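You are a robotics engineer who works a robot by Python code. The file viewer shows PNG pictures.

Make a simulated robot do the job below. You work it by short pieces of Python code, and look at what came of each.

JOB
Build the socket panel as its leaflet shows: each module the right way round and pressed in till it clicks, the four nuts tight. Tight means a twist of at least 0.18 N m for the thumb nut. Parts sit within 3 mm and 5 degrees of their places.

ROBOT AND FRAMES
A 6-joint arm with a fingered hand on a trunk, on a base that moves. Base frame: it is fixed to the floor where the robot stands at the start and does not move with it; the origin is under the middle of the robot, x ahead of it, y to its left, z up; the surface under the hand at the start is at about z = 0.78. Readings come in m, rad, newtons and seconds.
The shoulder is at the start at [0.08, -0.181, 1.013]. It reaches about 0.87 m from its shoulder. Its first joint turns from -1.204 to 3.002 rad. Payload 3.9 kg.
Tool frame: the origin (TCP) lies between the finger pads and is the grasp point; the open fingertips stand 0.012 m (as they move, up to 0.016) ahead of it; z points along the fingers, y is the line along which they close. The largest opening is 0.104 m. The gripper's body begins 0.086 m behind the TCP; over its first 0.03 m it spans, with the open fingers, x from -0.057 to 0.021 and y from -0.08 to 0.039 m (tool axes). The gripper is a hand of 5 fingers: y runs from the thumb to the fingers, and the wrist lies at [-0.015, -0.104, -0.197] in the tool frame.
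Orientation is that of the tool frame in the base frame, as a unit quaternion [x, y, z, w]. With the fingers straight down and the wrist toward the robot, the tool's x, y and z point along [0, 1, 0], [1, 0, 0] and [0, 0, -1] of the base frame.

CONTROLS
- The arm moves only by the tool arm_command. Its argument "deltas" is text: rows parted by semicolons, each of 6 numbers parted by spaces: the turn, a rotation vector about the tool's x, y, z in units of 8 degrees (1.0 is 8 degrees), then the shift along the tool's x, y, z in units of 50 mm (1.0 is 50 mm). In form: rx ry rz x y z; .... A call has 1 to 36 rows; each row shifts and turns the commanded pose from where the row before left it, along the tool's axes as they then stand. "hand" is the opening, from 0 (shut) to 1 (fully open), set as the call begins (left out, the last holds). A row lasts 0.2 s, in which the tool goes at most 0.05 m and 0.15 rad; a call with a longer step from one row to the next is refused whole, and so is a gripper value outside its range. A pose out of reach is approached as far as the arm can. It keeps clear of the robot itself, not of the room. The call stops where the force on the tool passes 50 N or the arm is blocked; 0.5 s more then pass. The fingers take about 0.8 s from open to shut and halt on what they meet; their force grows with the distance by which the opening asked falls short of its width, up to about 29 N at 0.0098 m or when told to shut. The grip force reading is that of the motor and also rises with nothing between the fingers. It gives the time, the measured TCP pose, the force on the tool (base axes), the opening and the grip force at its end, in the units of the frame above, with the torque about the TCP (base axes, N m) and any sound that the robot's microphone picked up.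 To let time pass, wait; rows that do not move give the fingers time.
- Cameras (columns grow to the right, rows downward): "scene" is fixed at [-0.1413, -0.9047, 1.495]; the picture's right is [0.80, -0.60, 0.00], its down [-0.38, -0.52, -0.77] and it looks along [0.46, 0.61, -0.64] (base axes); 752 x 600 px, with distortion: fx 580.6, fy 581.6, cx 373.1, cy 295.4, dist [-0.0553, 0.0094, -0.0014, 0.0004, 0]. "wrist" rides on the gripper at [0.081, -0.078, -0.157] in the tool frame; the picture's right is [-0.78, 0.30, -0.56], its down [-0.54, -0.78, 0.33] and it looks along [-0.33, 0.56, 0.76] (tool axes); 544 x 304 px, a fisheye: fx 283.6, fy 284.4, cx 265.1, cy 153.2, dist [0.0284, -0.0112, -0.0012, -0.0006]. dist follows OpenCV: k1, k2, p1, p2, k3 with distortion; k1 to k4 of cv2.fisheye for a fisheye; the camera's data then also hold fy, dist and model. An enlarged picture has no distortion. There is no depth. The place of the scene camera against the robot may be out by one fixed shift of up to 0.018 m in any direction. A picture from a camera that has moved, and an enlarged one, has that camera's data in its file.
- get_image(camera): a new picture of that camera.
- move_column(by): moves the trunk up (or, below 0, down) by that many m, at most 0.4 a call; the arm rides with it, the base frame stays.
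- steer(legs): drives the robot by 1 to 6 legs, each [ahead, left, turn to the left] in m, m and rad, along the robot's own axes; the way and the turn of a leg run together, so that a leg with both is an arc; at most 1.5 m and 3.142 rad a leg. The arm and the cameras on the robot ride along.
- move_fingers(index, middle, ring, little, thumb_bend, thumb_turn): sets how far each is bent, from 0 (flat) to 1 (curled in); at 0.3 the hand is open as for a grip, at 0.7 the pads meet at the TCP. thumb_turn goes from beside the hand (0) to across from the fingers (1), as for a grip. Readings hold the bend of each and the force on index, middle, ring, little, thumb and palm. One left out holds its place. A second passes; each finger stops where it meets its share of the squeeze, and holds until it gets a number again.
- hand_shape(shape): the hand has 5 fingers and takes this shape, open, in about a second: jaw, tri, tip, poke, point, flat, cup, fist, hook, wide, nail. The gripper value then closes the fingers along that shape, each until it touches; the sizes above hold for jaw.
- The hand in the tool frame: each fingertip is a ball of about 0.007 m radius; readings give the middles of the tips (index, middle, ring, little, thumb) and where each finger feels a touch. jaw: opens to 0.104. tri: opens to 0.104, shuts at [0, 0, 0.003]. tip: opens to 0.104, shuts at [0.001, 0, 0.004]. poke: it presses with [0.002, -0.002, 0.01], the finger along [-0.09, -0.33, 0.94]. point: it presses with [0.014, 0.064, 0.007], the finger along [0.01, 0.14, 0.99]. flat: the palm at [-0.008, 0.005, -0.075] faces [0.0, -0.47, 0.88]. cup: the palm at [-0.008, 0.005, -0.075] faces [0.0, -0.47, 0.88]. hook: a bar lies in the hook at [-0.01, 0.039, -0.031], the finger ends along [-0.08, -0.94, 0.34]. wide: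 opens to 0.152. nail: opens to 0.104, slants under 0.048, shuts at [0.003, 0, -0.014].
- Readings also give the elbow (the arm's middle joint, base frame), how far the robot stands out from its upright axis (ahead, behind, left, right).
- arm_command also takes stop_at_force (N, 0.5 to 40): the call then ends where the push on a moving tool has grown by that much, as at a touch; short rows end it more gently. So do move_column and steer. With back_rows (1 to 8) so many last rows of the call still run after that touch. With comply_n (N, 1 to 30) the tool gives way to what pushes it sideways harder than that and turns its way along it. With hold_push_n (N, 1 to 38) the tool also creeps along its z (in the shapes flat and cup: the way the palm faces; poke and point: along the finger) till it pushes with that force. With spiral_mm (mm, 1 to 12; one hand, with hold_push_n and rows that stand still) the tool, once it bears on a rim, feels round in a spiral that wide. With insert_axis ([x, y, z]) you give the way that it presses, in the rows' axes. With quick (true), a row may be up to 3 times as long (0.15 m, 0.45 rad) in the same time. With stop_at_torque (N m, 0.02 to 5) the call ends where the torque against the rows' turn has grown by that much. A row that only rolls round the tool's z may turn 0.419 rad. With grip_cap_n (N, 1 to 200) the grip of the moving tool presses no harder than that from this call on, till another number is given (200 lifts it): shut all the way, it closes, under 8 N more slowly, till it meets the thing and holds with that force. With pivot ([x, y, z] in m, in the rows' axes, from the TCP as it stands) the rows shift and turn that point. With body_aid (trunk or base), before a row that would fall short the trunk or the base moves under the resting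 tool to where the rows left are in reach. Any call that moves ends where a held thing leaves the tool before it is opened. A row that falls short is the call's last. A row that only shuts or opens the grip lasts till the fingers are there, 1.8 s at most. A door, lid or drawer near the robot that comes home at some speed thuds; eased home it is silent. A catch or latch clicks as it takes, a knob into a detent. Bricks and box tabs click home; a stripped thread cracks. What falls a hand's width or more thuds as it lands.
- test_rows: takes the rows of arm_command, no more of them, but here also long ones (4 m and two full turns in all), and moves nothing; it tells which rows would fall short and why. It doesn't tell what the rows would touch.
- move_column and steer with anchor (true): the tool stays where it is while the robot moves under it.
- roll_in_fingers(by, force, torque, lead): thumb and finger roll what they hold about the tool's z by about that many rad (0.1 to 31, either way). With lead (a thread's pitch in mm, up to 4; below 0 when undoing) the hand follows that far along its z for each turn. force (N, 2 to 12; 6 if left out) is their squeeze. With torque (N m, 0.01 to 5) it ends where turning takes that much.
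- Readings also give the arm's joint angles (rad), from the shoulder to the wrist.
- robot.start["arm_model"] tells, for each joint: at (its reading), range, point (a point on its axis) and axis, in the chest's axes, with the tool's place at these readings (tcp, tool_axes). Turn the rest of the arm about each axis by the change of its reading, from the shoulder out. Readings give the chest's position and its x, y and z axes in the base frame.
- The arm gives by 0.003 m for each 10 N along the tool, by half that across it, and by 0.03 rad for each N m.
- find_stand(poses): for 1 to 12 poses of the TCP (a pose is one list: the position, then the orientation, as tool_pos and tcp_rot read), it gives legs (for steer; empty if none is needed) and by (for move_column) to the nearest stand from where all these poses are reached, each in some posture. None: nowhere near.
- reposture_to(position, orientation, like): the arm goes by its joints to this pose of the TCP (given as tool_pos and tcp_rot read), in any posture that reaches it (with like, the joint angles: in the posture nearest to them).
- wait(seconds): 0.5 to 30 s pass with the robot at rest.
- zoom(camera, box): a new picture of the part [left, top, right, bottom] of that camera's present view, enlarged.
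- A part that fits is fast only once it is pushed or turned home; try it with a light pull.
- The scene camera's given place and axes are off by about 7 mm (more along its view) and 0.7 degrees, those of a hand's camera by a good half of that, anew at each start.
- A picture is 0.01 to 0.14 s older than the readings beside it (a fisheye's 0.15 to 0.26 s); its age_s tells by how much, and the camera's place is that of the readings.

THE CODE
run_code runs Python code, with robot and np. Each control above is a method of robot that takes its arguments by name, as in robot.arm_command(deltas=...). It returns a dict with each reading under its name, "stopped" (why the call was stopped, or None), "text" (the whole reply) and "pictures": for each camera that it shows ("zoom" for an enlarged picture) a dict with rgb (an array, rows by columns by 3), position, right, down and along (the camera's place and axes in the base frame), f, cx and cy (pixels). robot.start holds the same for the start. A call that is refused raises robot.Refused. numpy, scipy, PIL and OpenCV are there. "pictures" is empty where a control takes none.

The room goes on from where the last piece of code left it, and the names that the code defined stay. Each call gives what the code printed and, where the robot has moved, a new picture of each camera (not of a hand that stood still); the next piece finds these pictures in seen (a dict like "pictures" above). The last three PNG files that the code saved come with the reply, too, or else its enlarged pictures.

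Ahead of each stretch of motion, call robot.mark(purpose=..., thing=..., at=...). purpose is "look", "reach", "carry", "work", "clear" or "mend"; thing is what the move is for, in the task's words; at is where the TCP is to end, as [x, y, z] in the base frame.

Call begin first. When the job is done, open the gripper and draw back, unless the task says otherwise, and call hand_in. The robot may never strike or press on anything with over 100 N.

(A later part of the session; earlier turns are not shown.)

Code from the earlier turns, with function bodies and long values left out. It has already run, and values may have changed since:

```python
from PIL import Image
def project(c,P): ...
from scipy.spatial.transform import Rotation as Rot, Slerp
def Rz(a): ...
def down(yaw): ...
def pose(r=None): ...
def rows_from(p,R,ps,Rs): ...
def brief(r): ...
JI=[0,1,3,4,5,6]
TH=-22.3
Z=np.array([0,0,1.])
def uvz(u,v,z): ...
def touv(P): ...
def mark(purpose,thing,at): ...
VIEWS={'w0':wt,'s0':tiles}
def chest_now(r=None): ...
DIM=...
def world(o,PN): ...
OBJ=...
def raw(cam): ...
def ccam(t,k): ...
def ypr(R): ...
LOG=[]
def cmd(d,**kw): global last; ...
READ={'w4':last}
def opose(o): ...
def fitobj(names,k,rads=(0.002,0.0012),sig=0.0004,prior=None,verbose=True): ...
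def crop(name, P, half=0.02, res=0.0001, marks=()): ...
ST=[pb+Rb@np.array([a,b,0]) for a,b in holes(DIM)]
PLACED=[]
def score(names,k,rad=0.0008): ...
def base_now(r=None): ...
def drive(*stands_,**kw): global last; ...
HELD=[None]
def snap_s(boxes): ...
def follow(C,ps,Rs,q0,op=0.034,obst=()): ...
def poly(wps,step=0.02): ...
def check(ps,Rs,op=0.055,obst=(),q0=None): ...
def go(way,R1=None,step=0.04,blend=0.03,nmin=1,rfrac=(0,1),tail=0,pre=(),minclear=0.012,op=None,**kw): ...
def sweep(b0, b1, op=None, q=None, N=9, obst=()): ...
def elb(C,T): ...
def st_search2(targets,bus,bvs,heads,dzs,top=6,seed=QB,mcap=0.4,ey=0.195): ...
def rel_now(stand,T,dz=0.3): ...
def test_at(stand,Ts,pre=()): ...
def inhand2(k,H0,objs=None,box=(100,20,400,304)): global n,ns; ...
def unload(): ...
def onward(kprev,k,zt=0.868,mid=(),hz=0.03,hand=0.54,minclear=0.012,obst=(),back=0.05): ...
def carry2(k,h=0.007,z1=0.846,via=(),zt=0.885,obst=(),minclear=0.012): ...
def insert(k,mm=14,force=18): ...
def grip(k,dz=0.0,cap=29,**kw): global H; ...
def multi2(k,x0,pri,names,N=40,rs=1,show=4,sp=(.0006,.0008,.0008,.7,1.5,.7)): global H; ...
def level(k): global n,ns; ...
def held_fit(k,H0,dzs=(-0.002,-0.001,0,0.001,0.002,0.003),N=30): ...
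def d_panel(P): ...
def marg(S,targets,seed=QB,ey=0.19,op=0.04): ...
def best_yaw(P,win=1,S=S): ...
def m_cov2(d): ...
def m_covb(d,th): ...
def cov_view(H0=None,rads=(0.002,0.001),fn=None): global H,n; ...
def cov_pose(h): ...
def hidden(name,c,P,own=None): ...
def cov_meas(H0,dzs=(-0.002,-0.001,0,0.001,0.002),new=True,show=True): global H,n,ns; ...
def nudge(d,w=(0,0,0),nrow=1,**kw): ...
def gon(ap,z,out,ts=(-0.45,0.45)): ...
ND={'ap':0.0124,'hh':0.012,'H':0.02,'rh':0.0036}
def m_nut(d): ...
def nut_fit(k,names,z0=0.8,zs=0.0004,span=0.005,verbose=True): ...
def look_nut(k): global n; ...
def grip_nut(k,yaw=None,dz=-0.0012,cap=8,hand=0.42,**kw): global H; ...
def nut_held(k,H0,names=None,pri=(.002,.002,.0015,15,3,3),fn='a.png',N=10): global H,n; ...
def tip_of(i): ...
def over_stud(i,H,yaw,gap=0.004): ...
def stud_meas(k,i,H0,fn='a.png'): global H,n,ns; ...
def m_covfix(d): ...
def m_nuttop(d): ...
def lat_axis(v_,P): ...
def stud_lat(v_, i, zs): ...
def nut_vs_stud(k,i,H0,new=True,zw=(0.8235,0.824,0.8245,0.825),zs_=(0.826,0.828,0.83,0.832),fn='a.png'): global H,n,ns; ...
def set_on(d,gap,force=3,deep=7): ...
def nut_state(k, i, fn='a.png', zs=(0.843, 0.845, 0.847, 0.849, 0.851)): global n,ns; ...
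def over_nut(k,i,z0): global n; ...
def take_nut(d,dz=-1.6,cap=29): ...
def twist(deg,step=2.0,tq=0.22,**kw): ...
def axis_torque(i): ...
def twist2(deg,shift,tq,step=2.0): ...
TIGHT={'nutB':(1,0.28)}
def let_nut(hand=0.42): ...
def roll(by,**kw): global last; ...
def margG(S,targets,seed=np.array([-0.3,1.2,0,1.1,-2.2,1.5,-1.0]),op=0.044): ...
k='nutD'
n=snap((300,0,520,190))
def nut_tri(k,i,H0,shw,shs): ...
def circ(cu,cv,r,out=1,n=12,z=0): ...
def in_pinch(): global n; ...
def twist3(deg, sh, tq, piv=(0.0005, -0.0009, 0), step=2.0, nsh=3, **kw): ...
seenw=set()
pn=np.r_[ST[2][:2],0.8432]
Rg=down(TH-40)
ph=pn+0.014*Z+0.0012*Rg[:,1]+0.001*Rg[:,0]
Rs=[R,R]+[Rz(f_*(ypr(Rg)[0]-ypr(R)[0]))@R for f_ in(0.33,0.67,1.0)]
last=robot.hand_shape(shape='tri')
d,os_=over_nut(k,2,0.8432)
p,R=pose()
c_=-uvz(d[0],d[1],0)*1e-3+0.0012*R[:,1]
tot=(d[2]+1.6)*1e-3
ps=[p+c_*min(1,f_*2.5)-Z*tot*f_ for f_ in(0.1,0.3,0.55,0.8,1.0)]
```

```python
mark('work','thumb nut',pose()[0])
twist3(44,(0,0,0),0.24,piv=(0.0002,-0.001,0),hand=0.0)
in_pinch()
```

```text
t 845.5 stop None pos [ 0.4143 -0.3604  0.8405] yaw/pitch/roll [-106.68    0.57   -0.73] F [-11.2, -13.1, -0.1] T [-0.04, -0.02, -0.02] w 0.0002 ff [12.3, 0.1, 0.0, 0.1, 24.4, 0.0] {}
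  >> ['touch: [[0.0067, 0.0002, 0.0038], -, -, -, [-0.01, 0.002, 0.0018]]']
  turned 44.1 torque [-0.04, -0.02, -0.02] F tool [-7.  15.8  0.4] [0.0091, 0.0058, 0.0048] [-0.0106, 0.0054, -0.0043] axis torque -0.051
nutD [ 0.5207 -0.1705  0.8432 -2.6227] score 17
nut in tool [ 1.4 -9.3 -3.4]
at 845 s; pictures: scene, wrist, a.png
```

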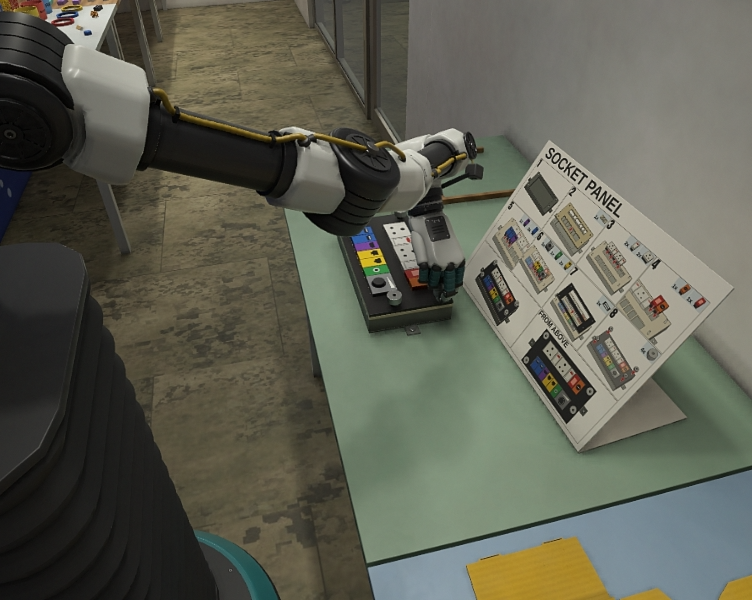

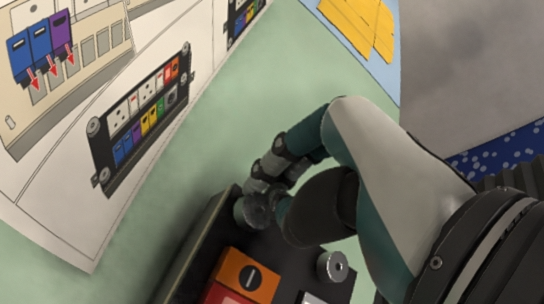

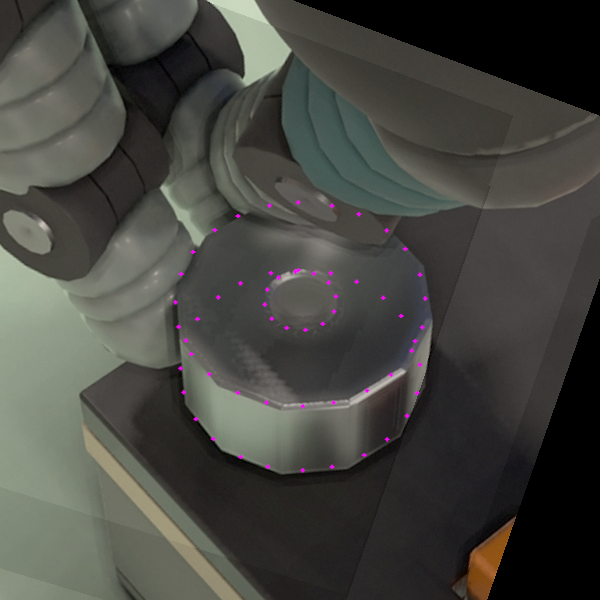

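```python
mark('mend','thumb nut',pn)
p,R=pose()
cmd(rows_from(p,R,[p,p+0.004*Z,p+0.011*Z,p+0.016*Z],[R]*4),grip_cap_n=2)
Rg=down(TH-42);ph=pn+0.011*Z+0.0012*Rg[:,1]
go([ph+0.004*Z,ph],Rg,step=0.012,blend=0.002,rfrac=(0,0.9),hand=0.38,grip_cap_n=29)
print(last['fingertips'])
d,os_=over_nut(k,2,0.8432)
Image.fromarray((255*(crop(n,opose(OBJ[k])[1],0.022,0.00005,world(OBJ[k],m_nuttop(DIM))[0])/255.)**0.6).astype(np.uint8)).save('b.png')
```

```text
t 847.1 stop stopped in row 4: the held thing left the tool; the commanded pose is now the measured one pos [ 0.4169 -0.3566  0.8562] yaw/pitch/roll [-106.32    0.53   -0.5 ] F [-1.2, -2.9, -0.9] T [-0.03, -0.01, 0.03] w 0.0002 ff [0.0, 2.9, 0.1, 0.0, 0.0, 0.0] {}
  >> ['touch: [-, [-0.0047, 0.0059, 0.0129], -, -, -]', 'stopped in row 4: the held thing left the tool; the commanded pose is now the measured one']
   check: margin 0.18 leaf/wall/table [0.067 0.333 0.075] q end [-0.26  1.24  1.21 -2.39  1.5  -1.06]
t 849.4 stop None pos [ 0.4185 -0.353   0.8542] yaw/pitch/roll [-6.446e+01 -6.000e-02  2.500e-01] F [-0.8, -0.3, 1.0] T [0.01, -0.01, 0.0] w 0.0385 ff [0.1, 0.1, 0.0, 0.0, 0.0, 0.0] {}
   err uvz mm [-0.8  0.6  0. ] ang [ 0.25 -0.06 -0.16]
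[[0.0092, 0.0274, 0.0041], [-0.0092, 0.0264, 0.0044], [-0.0251, -0.0073, -0.0549], [-0.0364, -0.0072, -0.0617], [-0.0001, -0.0279, 0.0028]]
  nut [ 0.5211 -0.1676  0.8431 13.5204] score 26 gap to cover 0.0 tool - nut [ 1.3 -2.1 11. ]
nutD [ 0.5212 -0.1694  0.8432 26.0542] score 29
  tool - nut [ 1.2 -0.2 11. ] [-42.2  -0.2   0.3] nut yaw (scene) 13.5
at 849 s; pictures: scene, wrist, a.png, b.png
```

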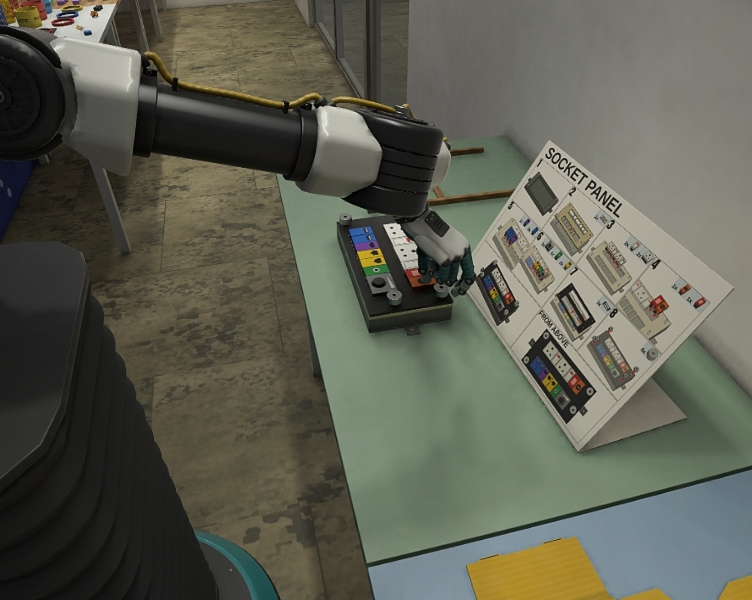

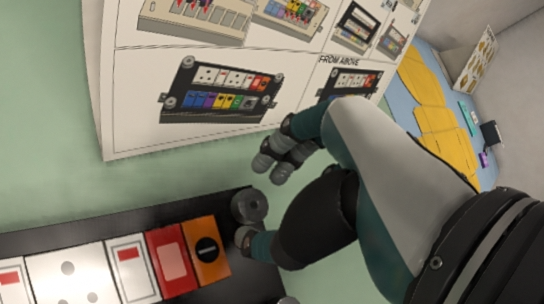

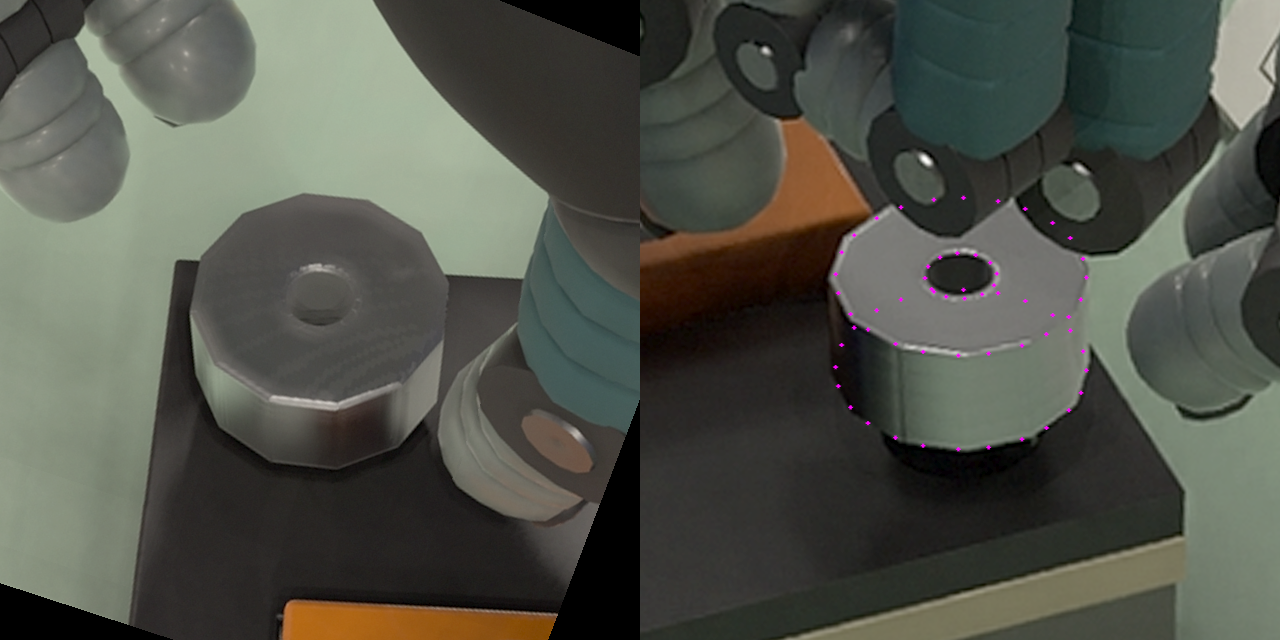

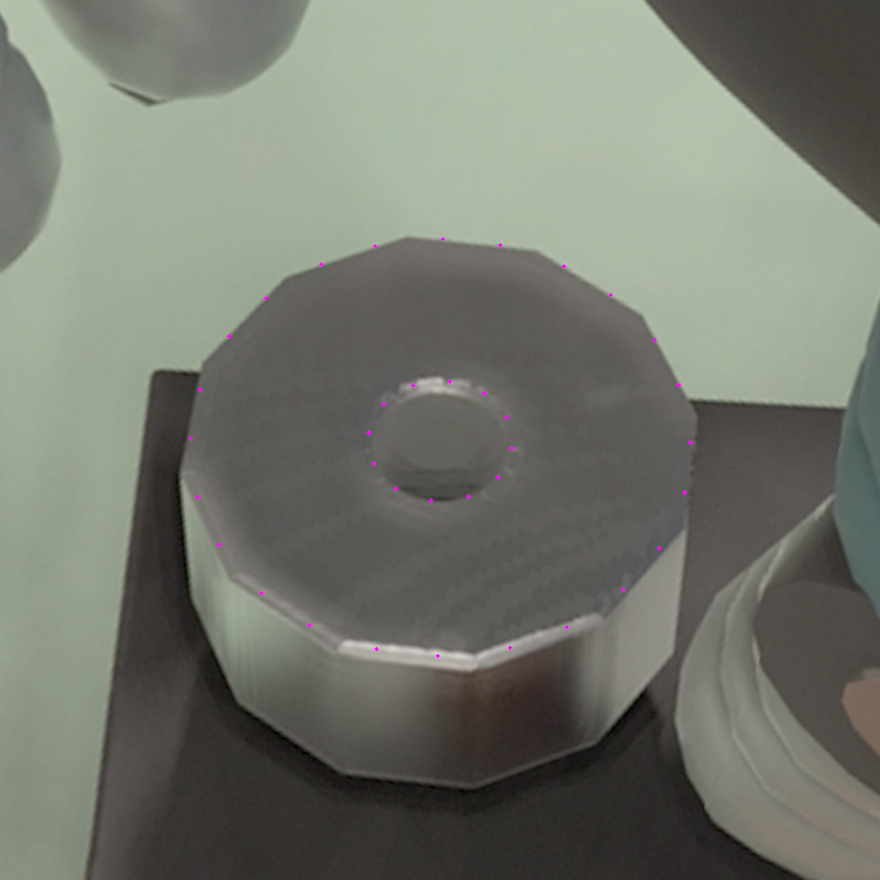

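```python
p,R=pose();c_=-uvz(d[0],d[1],0)*1e-3+0.0012*R[:,1];tot=(d[2]+2.0)*1e-3
mark('mend','thumb nut',p+c_-tot*Z)
ps=[p+c_-Z*tot*f_ for f_ in(0.4,0.8,1.0)];cmd(rows_from(p,R,ps,[R]*3),stop_at_force=5)
assert last['stopped'] is None
cmd('0 0 0 0 0 0',hand=0.0,grip_cap_n=200);print(last['fingertips'],last['finger_force'])
if last['finger forces'][4]<26:
    last=robot.wait(seconds=0.8);LOG.append(last);brief(last);print(last['fingertips'],last['finger_force'])
in_pinch()
```

```text
t 850.5 stop None pos [ 0.4178 -0.3527  0.8406] yaw/pitch/roll [-6.446e+01 -4.000e-02  3.600e-01] F [0.0, 0.2, 0.6] T [0.0, -0.02, 0.0] w 0.0385 ff [0.0, 0.0, 0.1, 0.0, 0.1, 0.1] {}
t 851.9 stop None pos [ 0.4182 -0.3525  0.8404] yaw/pitch/roll [-6.446e+01 -6.000e-02  2.500e-01] F [0.2, -1.4, -0.2] T [-0.01, 0.0, 0.0] w 0.0167 ff [8.2, 10.3, 0.0, 0.0, 17.4, 0.0] {}
  >> ['mean force: [0.41, -0.33, 0.17]', 'touch: [[0.0069, 0.0093, 0.0041], [-0.0081, 0.0101, 0.0039], -, -, [-0.0012, -0.0117, 0.0032]]']
[[0.0093, 0.0139, 0.004], [-0.0094, 0.0149, 0.0033], [-0.0249, -0.0065, -0.0582], [-0.0359, -0.0084, -0.0638], [-0.0004, -0.0174, 0.0027]] 19.7
t 852.7 stop None pos [ 0.4182 -0.3524  0.8404] yaw/pitch/roll [-6.446e+01 -6.000e-02  2.500e-01] F [1.5, 0.4, -0.2] T [-0.02, 0.01, -0.04] w 0.0152 ff [8.4, 10.6, 0.0, 0.0, 18.2, 0.1] {}
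[[0.0093, 0.0139, 0.004], [-0.0094, 0.0149, 0.0033], [-0.0247, -0.0071, -0.0629], [-0.0355, -0.0065, -0.0697], [-0.0004, -0.0174, 0.0027]] 20.6
nutD [ 0.522  -0.1691  0.843  -3.9094] score 20
nut in tool [-0.6 -0.2 -3.1]
at 853 s; pictures: scene, wrist, a.png
```

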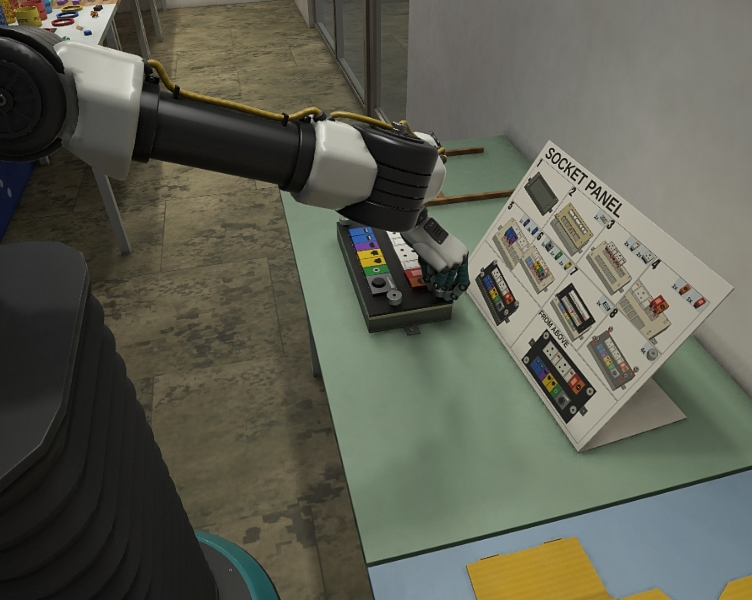

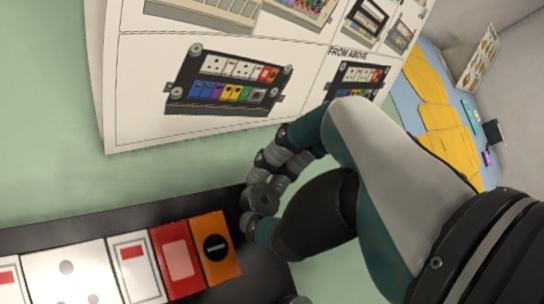

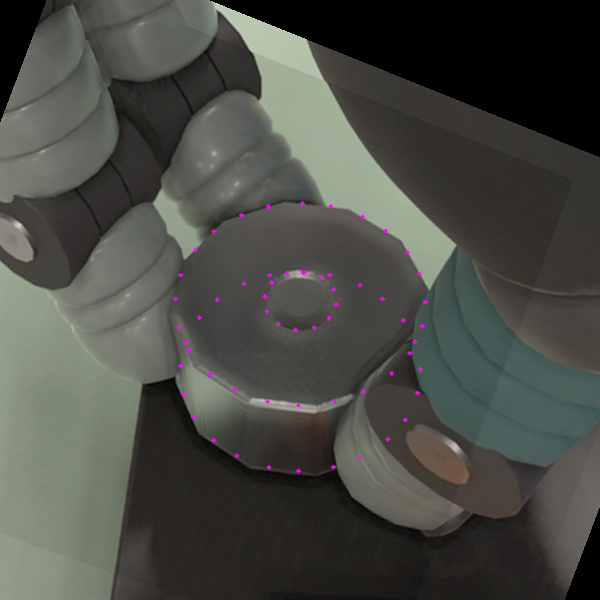

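```python
cmd('0 0 0 0 0 0',hand=0.0,grip_cap_n=29);print(last['fingertips'],last['finger_force'],last['bend'])
```

```text
t 853.1 stop None pos [ 0.4182 -0.3524  0.8404] yaw/pitch/roll [-6.446e+01 -6.000e-02  2.500e-01] F [2.2, 0.4, -0.6] T [0.0, 0.0, 0.03] w 0.0152 ff [8.5, 10.6, 0.1, 0.0, 18.2, 0.0] {}
  >> ['mean force: [1.82, 0.37, -0.36]', 'touch: [[0.0069, 0.0102, 0.0034], [-0.0079, 0.0096, 0.004], -, -, [-0.0005, -0.0119, 0.0032]]']
[[0.0093, 0.0139, 0.004], [-0.0094, 0.0149, 0.0033], [-0.0259, -0.0053, -0.0646], [-0.0358, -0.006, -0.0699], [-0.0004, -0.0174, 0.0027]] 20.5 [0.65, 0.64, 1.0, 1.0, 0.62, 1.0]
at 853 s; pictures: scene, wrist
```

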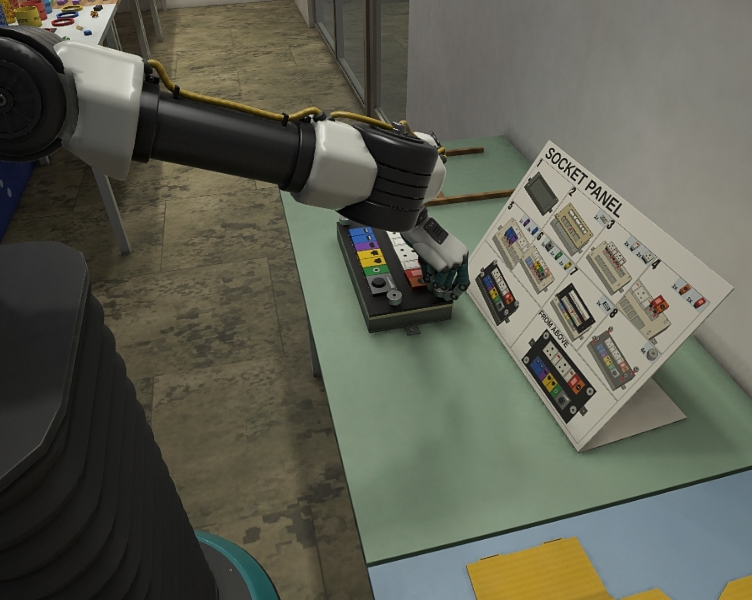

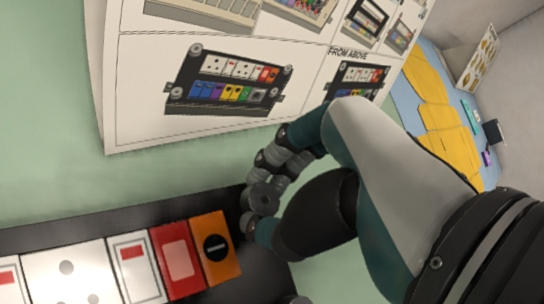

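```python
mark('work','thumb nut',pose()[0])
twist3(10,(0,0,0),0.25,piv=(0,-0.0008,0))
print(last['fingertips'],last['finger_force'])
in_pinch()
```

```text
t 854.6 stop None pos [ 0.418  -0.3525  0.8404] yaw/pitch/roll [-7.413e+01  2.000e-02  1.100e-01] F [2.6, 1.3, 0.2] T [0.0, 0.01, 0.07] w 0.0126 ff [13.1, 18.1, 0.0, 0.1, 28.0, 0.1] {}
  >> ['touch: [[0.0073, 0.009, 0.0034], [-0.0055, 0.011, 0.0041], -, -, [-0.0021, -0.0124, 0.0028]]']
  turned 9.7 torque [0.0, 0.01, 0.07] F tool [ 2.9 -0.5 -0.2] [0.0089, 0.0117, 0.003] [-0.0019, -0.0174, 0.0031] axis torque 0.069
[[0.0089, 0.0117, 0.003], [-0.0067, 0.0144, 0.004], [-0.0252, -0.0045, -0.0653], [-0.0369, -0.0048, -0.0711], [-0.0019, -0.0174, 0.0031]] 29.2
nutD [ 0.5214 -0.1704  0.8434 -3.6303] score 18
nut in tool [-0.9 -0.2 -2.6]
at 855 s; pictures: scene, wrist, a.png
```

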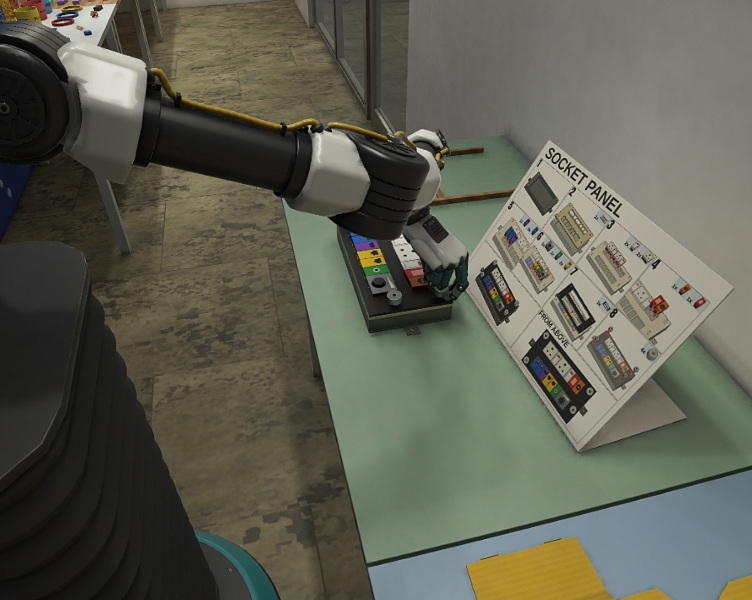

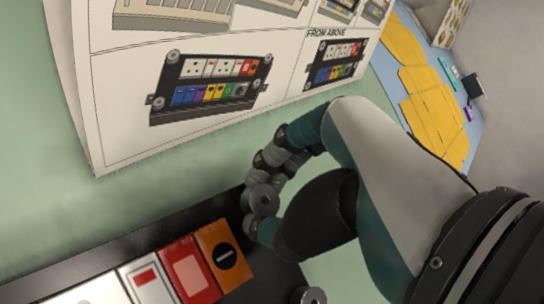

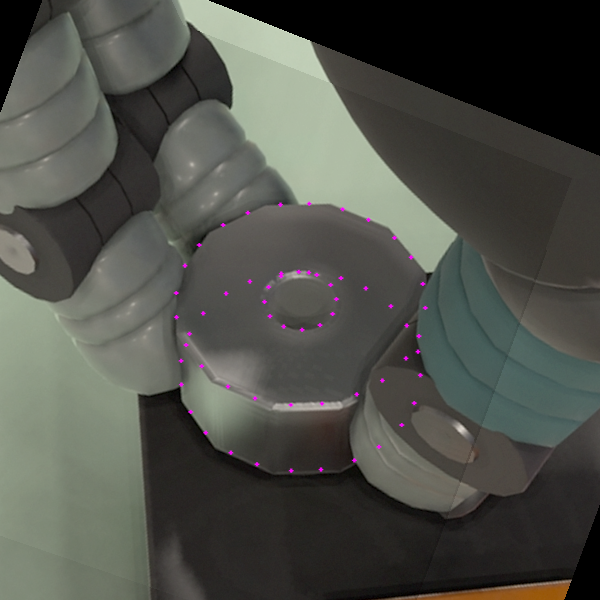

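```python
twist3(8,(0,0,0),0.19,piv=(-0.0005,-0.0008,0))
print(last['fingertips'],last['finger_force'])
in_pinch()
```

```text
t 855.7 stop None pos [ 0.4178 -0.3526  0.8404] yaw/pitch/roll [-81.98   0.1   -0.24] F [3.1, 0.5, 0.0] T [0.02, 0.02, 0.14] w 0.0125 ff [14.8, 17.8, 0.1, 0.1, 26.6, 0.0] {}
  >> ['touch: [[0.007, 0.0097, 0.0039], [-0.0062, 0.0108, 0.0046], -, -, [-0.0015, -0.0114, 0.0035]]']
  turned 7.8 torque [0.02, 0.02, 0.14] F tool [ 3.1 -0.1 -0. ] [0.0088, 0.0132, 0.0044] [-0.0017, -0.0171, 0.0029] axis torque 0.139
[[0.0088, 0.0132, 0.0044], [-0.0067, 0.0144, 0.004], [-0.0252, -0.0045, -0.0653], [-0.0369, -0.0048, -0.0711], [-0.0017, -0.0171, 0.0029]] 29.0
nutD [ 0.5209 -0.1685  0.8427 19.1997] score 23
nut in tool [-0.4 -0.7 -3.5]
at 856 s; pictures: scene, wrist, a.png
```

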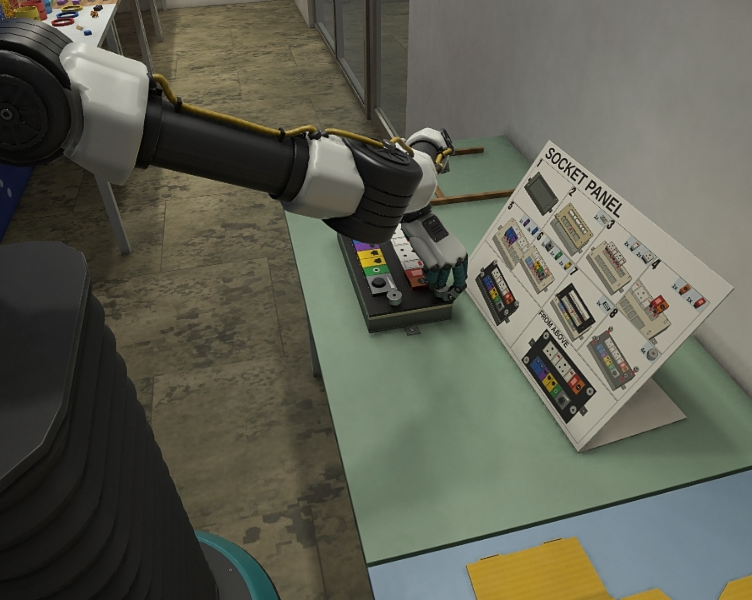

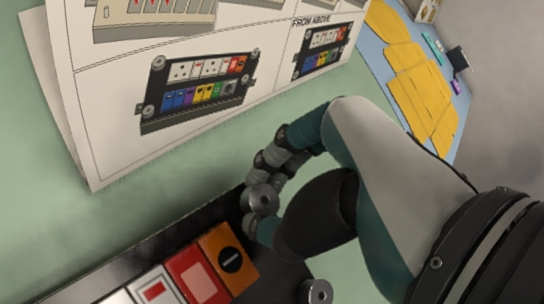

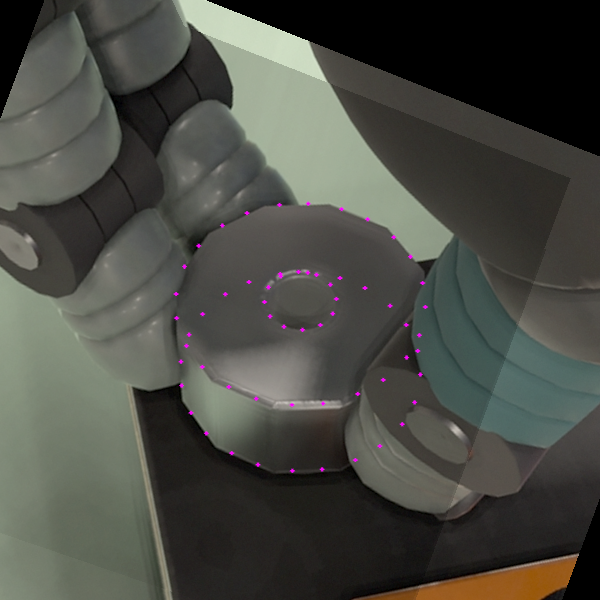

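```python
twist3(12,(0,0,0),0.12,piv=(-0.0005,-0.0008,0))
print(last['fingertips'],last['finger_force'],last['joint angles'])
in_pinch()
```

```text
t 857.1 stop None pos [ 0.4174 -0.352   0.8406] yaw/pitch/roll [-94.01   0.11   0.  ] F [0.3, 1.5, -0.2] T [-0.02, -0.01, 0.2] w 0.0125 ff [19.0, 15.2, 0.0, 0.0, 25.3, 0.0] {}
  >> ['touch: [[0.0084, 0.01, 0.0035], [-0.0093, 0.0096, 0.0046], -, -, [-0.0018, -0.0111, 0.0025]]']
  turned 12.0 torque [-0.02, -0.01, 0.2] F tool [ 0.2 -1.5  0.2] [0.0095, 0.0125, 0.0039] [-0.0014, -0.0161, 0.0015] axis torque 0.198
[[0.0095, 0.0125, 0.0039], [-0.011, 0.0124, 0.0038], [-0.0252, -0.0045, -0.0653], [-0.0369, -0.0048, -0.0711], [-0.0014, -0.0161, 0.0015]] 29.1 [0.089, 1.066, 0.0, 0.911, -2.529, 1.754, -0.88]
nutD [ 0.5203 -0.1697  0.8434 11.9028] score 15
nut in tool [-0.3  0.6 -2.9]
at 857 s; pictures: scene, wrist, a.png
```

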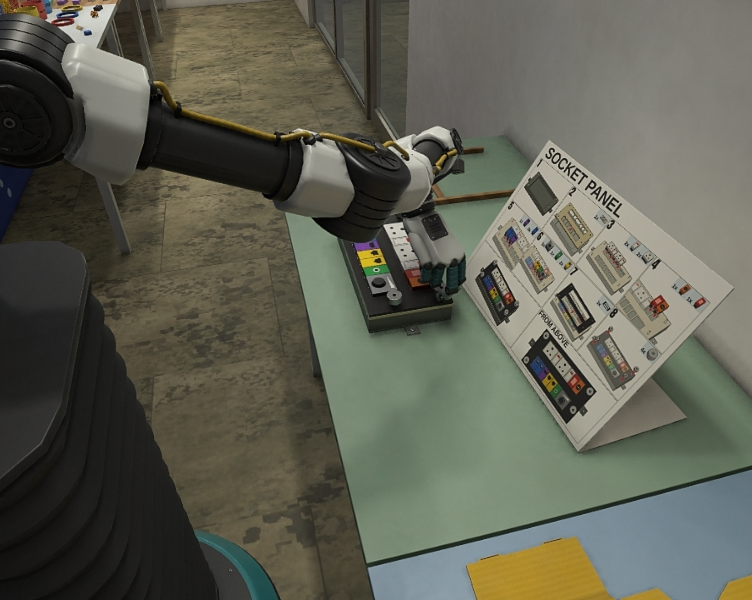

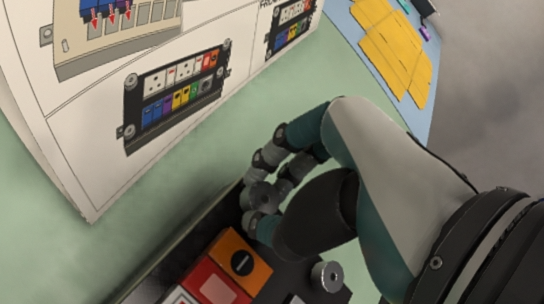

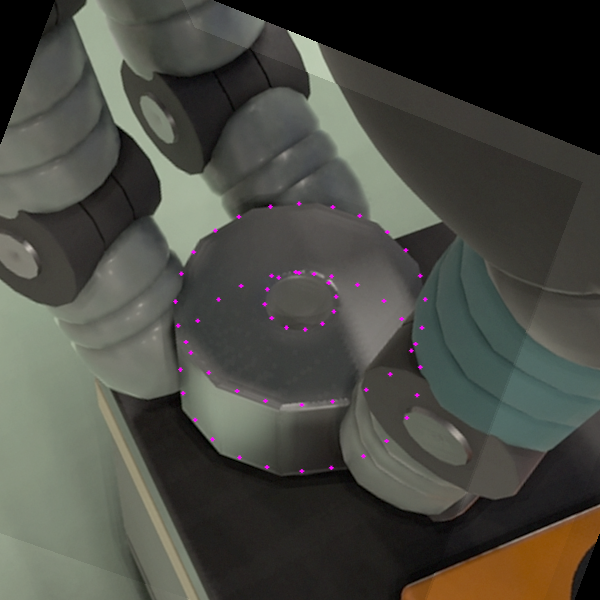

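```python
twist3(10,(0,0,0),0.07,piv=(-0.0003,0.0,0))
print(last['fingertips'],last['finger_force'],last['joint angles'])
in_pinch()
```

```text
t 859.0 stop stopped in row 5: the torque grew by the amount asked; the commanded pose is now the measured one pos [ 0.4178 -0.3532  0.8427] yaw/pitch/roll [-1.0378e+02  3.0000e-02 -2.3000e-01] F [2.6, 1.2, -0.3] T [-0.05, -0.04, 0.24] w 0.0131 ff [28.8, 19.2, 0.0, 0.0, 27.9, 0.0] {}
  >> ['touch: [[0.0049, 0.0106, 0.0033], [-0.0084, 0.0094, 0.0045], -, -, [-0.0019, -0.0127, 0.0021]]', 'stopped in row 5: the torque grew by the amount asked; the commanded pose is now the measured one']
  turned 9.8 torque [-0.05, -0.04, 0.24] F tool [ 2.2 -1.8  0.3] [0.0075, 0.0137, 0.0039] [-0.0022, -0.0167, 0.0015] axis torque 0.240
[[0.0075, 0.0137, 0.0039], [-0.0108, 0.0133, 0.0036], [-0.0252, -0.0045, -0.0653], [-0.0369, -0.0048, -0.0711], [-0.0022, -0.0167, 0.0015]] 29.0 [0.197, 1.037, 0.0, 0.782, -2.569, 1.796, -0.817]
nutD [ 0.5217 -0.1691  0.843   4.1408] score 24
nut in tool [-0.9 -0.7 -3.8]
at 859 s; pictures: scene, wrist, a.png
```

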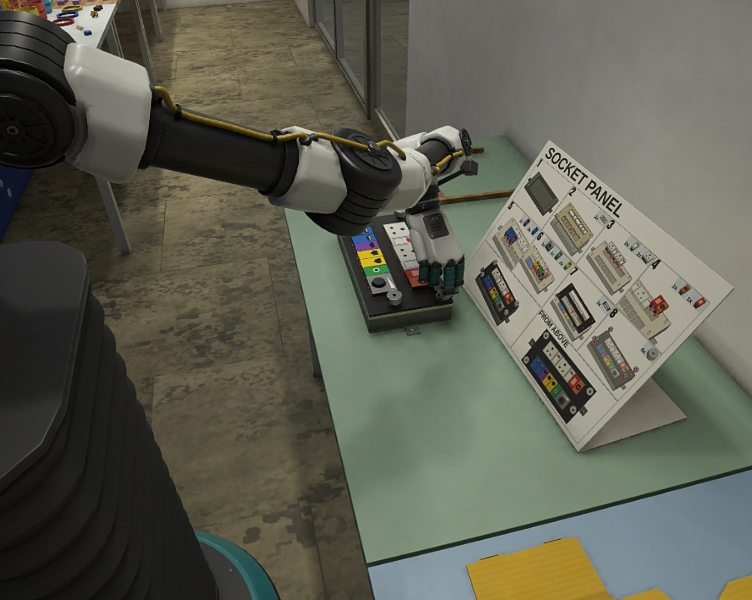

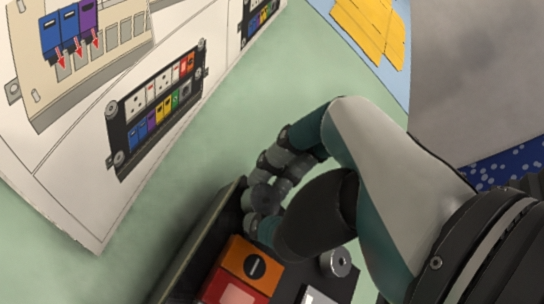

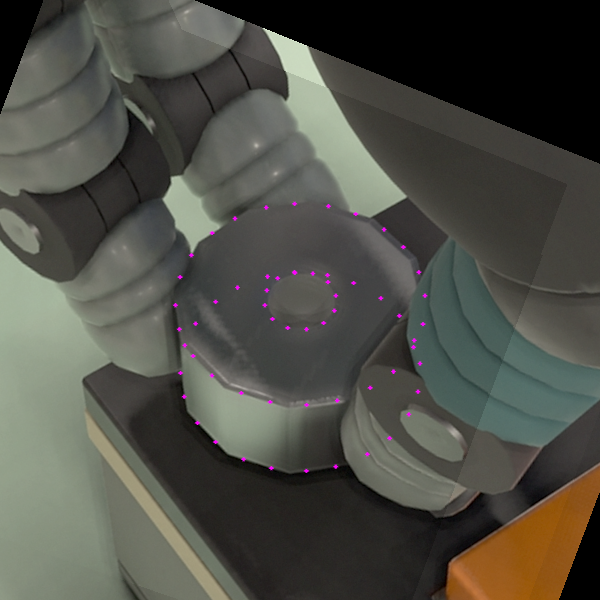

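```python
TIGHT['nutD']=(2,0.25)
p,R=pose();C=chest_now();t_=touv(p)
for (du,dv,dz_,y,tl) in[(0,0,0.06,-70,0),(-0.1,0,0.08,-62,0),(-0.15,-0.05,0.10,-70,0),(-0.15,-0.1,0.10,-80,0),(-0.12,-0.05,0.12,-70,-20),(-0.12,-0.05,0.12,-70,20),(-0.15,0.0,0.12,-70,-20),(-0.1,-0.05,0.09,-75,0)]:
    R1=down(TH+y)@Rot.from_euler('x',tl,degrees=True).as_matrix();pe=p+uvz(du,dv,dz_)
    ps,Rs=poly([(p,R),(p+0.035*Z,R),(pe,R1)]);Qs,ms,cl=follow(C,ps,Rs,last['joint angles'],0.06)
    tx=robot.test_rows(deltas=rows_from(p,R,ps[1:],Rs[1:]))['text'].split('\n')[0][:100]
    print((du,dv,dz_,y,tl),'m %.2f'%ms.min(),cl.min(0).round(3),Qs[-1,JI].round(2),tx)
```

```text
(0, 0, 0.06, -70, 0) m 0.14 [0.08  0.333 0.064] [-0.03  1.22  1.06 -2.34  1.82 -0.84] every row is in reach
(-0.1, 0, 0.08, -62, 0) m 0.08 [0.08  0.333 0.064] [-0.32  1.39  1.52 -2.06  1.8  -0.51] every row is in reach
(-0.15, -0.05, 0.1, -70, 0) m -0.13 [0.08  0.333 0.057] [-0.99  1.52  1.7  -1.38  1.23 -0.04] would fall short: row 8, 9, 10, 11 (row 8: the arm can't take that pose from this posture; short by 
(-0.15, -0.1, 0.1, -80, 0) m -0.24 [0.08  0.333 0.064] [-0.79  1.42  1.63 -1.62  1.51  0.17] would fall short: row 7, 8, 9, 10, 11, 12 (row 7: the arm can't take that pose from this posture; sh
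(-0.12, -0.05, 0.12, -70, -20) m -0.14 [0.08  0.333 0.064] [-0.13  1.23  1.59 -2.31  2.01 -0.47] would fall short: row 6, 7, 8, 9, 10 (row 6: joint 5 at its end (1 is at the shoulder); short by 0.0
(-0.12, -0.05, 0.12, -70, 20) m -0.27 [0.08  0.333 0.029] [-0.97  1.52  1.49 -1.45  1.1  -0.23] would fall short: row 5, 6, 7, 8, 9, 10 (row 5: the arm can't take that pose from this posture; shor
(-0.15, 0.0, 0.12, -70, -20) m -0.26 [0.08  0.333 0.064] [ 0.2   0.98  1.65 -2.73  2.01 -0.69] would fall short: row 5, 6, 7, 8, 9, 10, 11 (row 5: joint 5 at its end (1 is at the shoulder); short
(-0.1, -0.05, 0.09, -75, 0) m -0.26 [0.08  0.333 0.042] [-0.77  1.47  1.44 -1.56  1.49 -0.13] would fall short: row 7, 8, 9 (row 7: the arm can't take that pose from this posture; short by 0.005
at 859 s; pictures: scene, wrist
```

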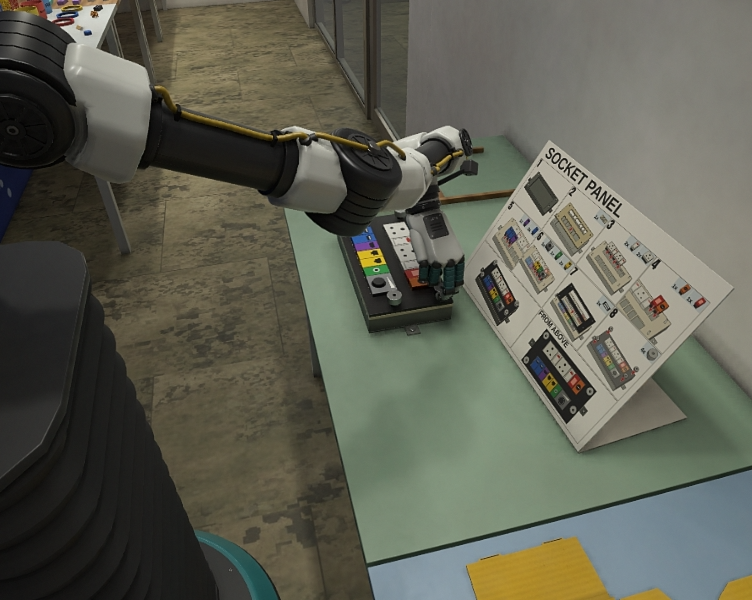

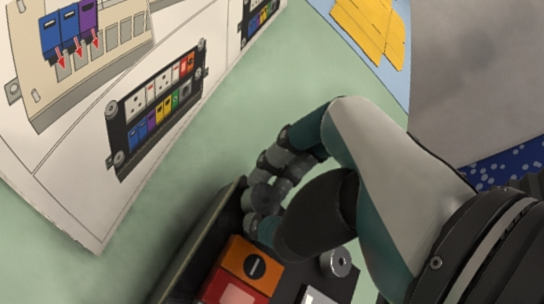

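```python
p,R=pose();b=base_now();mark('clear','thumb nut',p+0.06*Z)
ps=[p,p+0.001*Z,p+0.008*Z,p+0.02*Z];cmd(rows_from(p,R,ps,[R]*4),hand=0.29)
p,R=pose();go([p+0.04*Z],down(TH-72),step=0.02,hand=0.8)
SE=(b[0],b[1],b[2]+40);sweep(base_now(),SE,N=15)
rel_=pose()[0]-uvz(b[0],b[1],0);mark('clear','socket panel',uvz(b[0],b[1],0)+Rz(40)@rel_)
drive(SE)
```

```text
t 861.5 stop None pos [ 0.4182 -0.3533  0.8609] yaw/pitch/roll [-1.0401e+02  1.0000e-02 -1.1000e-01] F [-0.5, 0.3, 0.9] T [0.02, 0.0, 0.0] w 0.0288 ff [0.0, 0.1, 0.0, 0.0, 0.0, 0.0] {}
   check: margin 0.17 leaf/wall/table [0.09  0.335 0.088] q end [ 0.01  1.2   1.03 -2.37  1.83 -0.84]
t 862.9 stop None pos [ 0.4176 -0.3543  0.9009] yaw/pitch/roll [-94.36   0.    -0.11] F [0.5, 0.2, 0.3] T [-0.02, 0.02, -0.02] w 0.0817 ff [0.0, 0.0, 0.0, 0.0, 0.1, 0.0] {}
   err uvz mm [-0.2 -1.2  0. ] ang [-0.11  0.   -0.06]
   sweep: leaf 0.105 wall 0.353 column 0.193 [] tool [[0.518, -0.171, 0.905], [0.406, 0.04, 0.905], [0.228, 0.199, 0.905]]
t 865.0 stop None pos [0.2878 0.099  0.9017] yaw/pitch/roll [-54.47  -0.07  -0.22] F [0.0, 0.6, 0.3] T [0.0, 0.03, -0.01] w 0.0818 ff [0.1, 0.0, 0.0, 0.0, 0.0, 0.0] {}
   base [ -0.133  -0.386 108.003] tool uvz [0.229 0.201 0.902]
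at 865 s; pictures: scene, wrist
```

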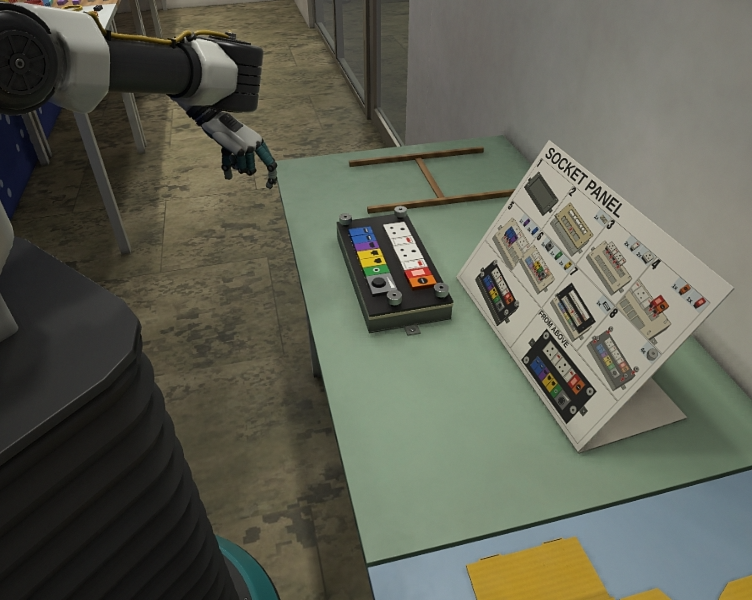

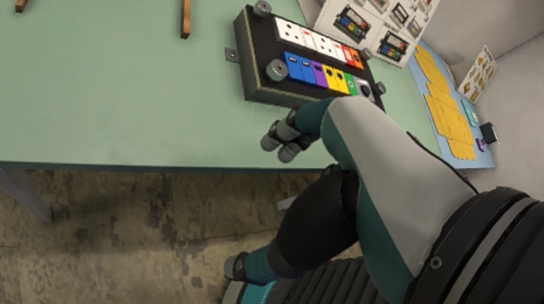

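```python
for kk,i in(('nutA',0),('nutB',1),('nutD',2),('nutC',3)):
    c=ccam(raw('scene'),'s');uv=project(c,[tip_of(i)])[0];ns=snap_s([(int(uv[0]-62),int(uv[1]-50))]);best=None;HELD[0]=None
    for z_ in(0.843,0.845):
        for y in(0,10,20):
            x0=np.r_[touv(ST[i])[:2],z_,y];OBJ[kk]=x0.copy();fitobj([ns],kk,(0.0012,0.0007),sig=0.0006,prior=(x0,np.array([.0002,.0001,.01,30])),verbose=False);s=score([ns],kk)
            if best is None or s>best[0]: best=(s,OBJ[kk].copy())
    OBJ[kk]=best[1];print(kk,OBJ[kk].round(4),'gap to cover %.1f mm'%((OBJ[kk][2]-ND['H']-0.8231)*1000))
a=robot.zoom(camera='scene',box=[315,195,485,340])['pictures']['zoom']['rgb'];b_=robot.zoom(camera='scene',box=[500,315,640,435])['pictures']['zoom']['rgb']
Image.fromarray(np.array(a)).save('a.png');Image.fromarray(np.array(b_)).save('b.png')
s0=np.array(robot.start['pictures']['scene']['rgb']);s1=np.array(raw('scene')['rgb']);Image.fromarray(np.hstack([s0,s1])).save('c.png')
```

```text
nutA [0.5231 0.0948 0.8433 3.7574] gap to cover 0.2 mm
nutB [ 0.4071  0.0958  0.8433 21.1711] gap to cover 0.2 mm
nutD [ 0.5209 -0.1675  0.8433  5.555 ] gap to cover 0.2 mm
nutC [ 0.437  -0.1668  0.8435 -2.5086] gap to cover 0.4 mm
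at 865 s; pictures: a.png, b.png, c.png
```

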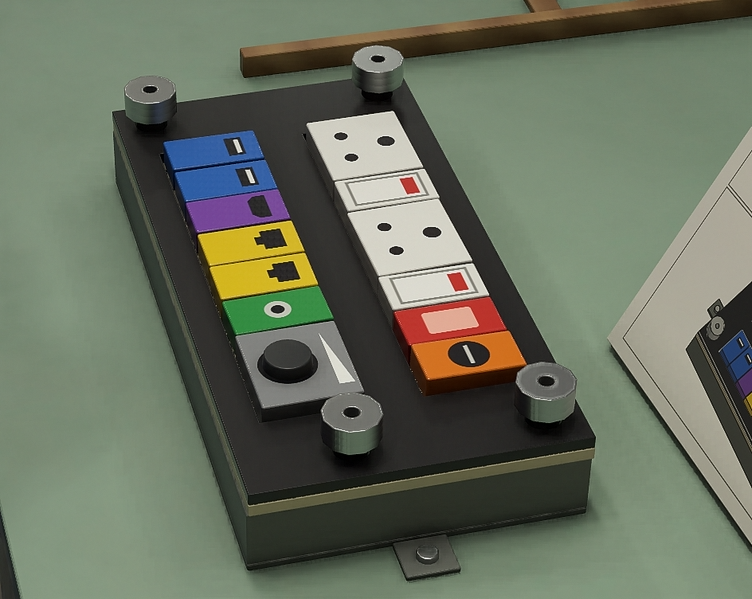

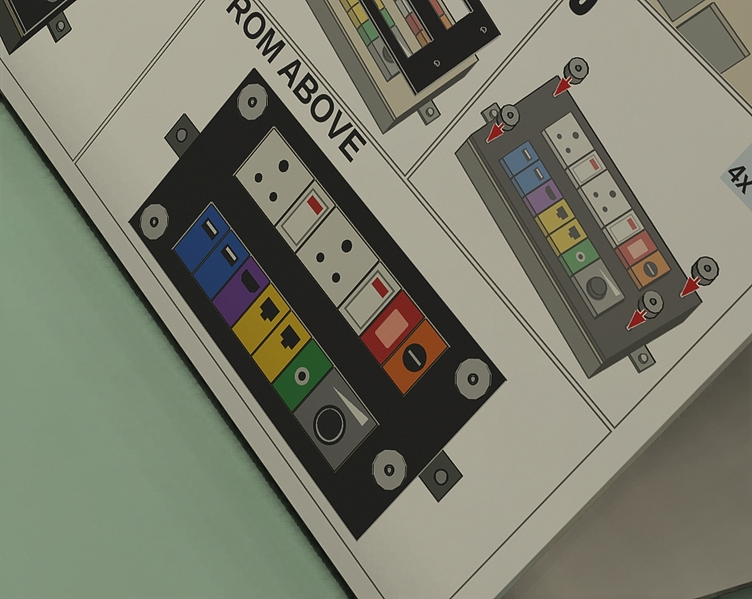

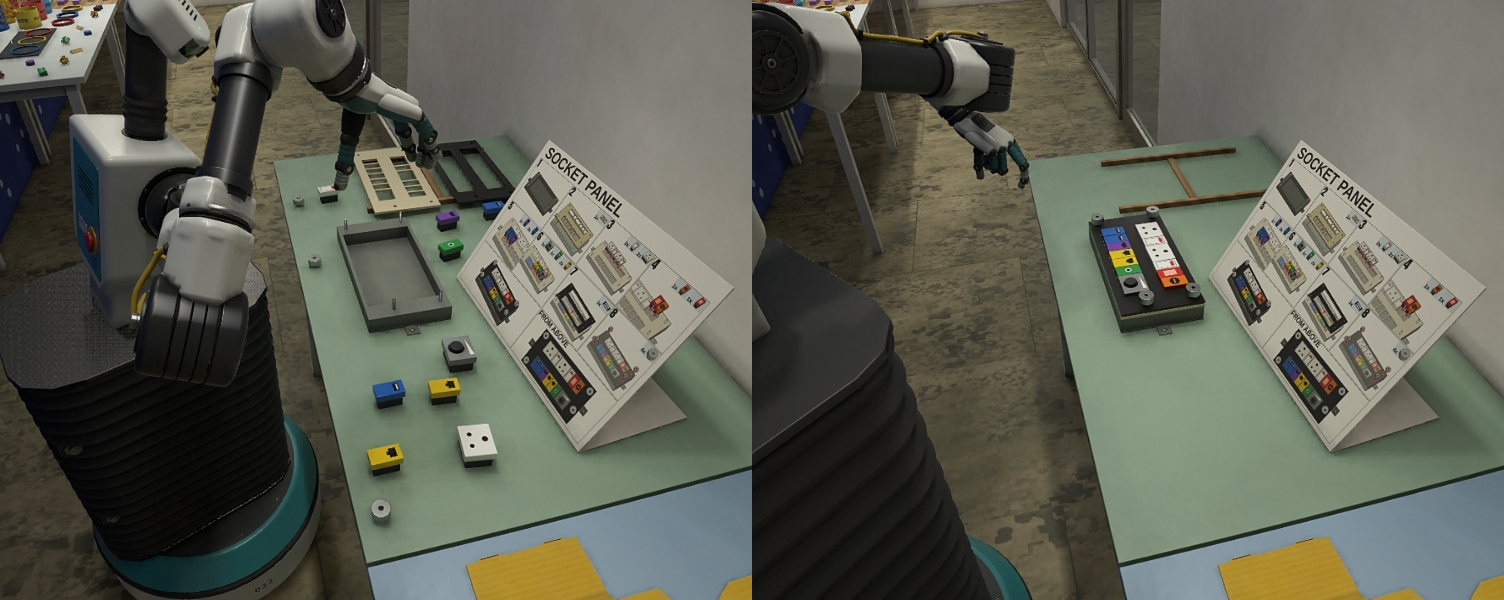

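```python
svs=[v_ for v_ in VIEWS if v_.startswith('s') and v_[1:].isdigit()];print(svs[-16:])
old=[v_ for v_ in READ if v_.startswith('w') and abs(READ[v_]['time_s']-711.7)<0.2];print(old)
so='s%d'%(int(old[0][1:])+1)
ims=[crop(v_,tip_of(3)+0.002*Z,0.018,0.00005)[:720,:720] for v_ in(so,ns)]
Image.fromarray((255*(np.hstack(ims)/255.)**0.7).astype(np.uint8)).save('a.png')
print(np.abs(ims[0].astype(float)-ims[1]).mean())
```

```text
['s210', 's212', 's214', 's216', 's219', 's221', 's227', 's229', 's231', 's233', 's239', 's243', 's249', 's250', 's251', 's252']
['w220']
6.414477237654321
at 865 s; pictures: a.png
```

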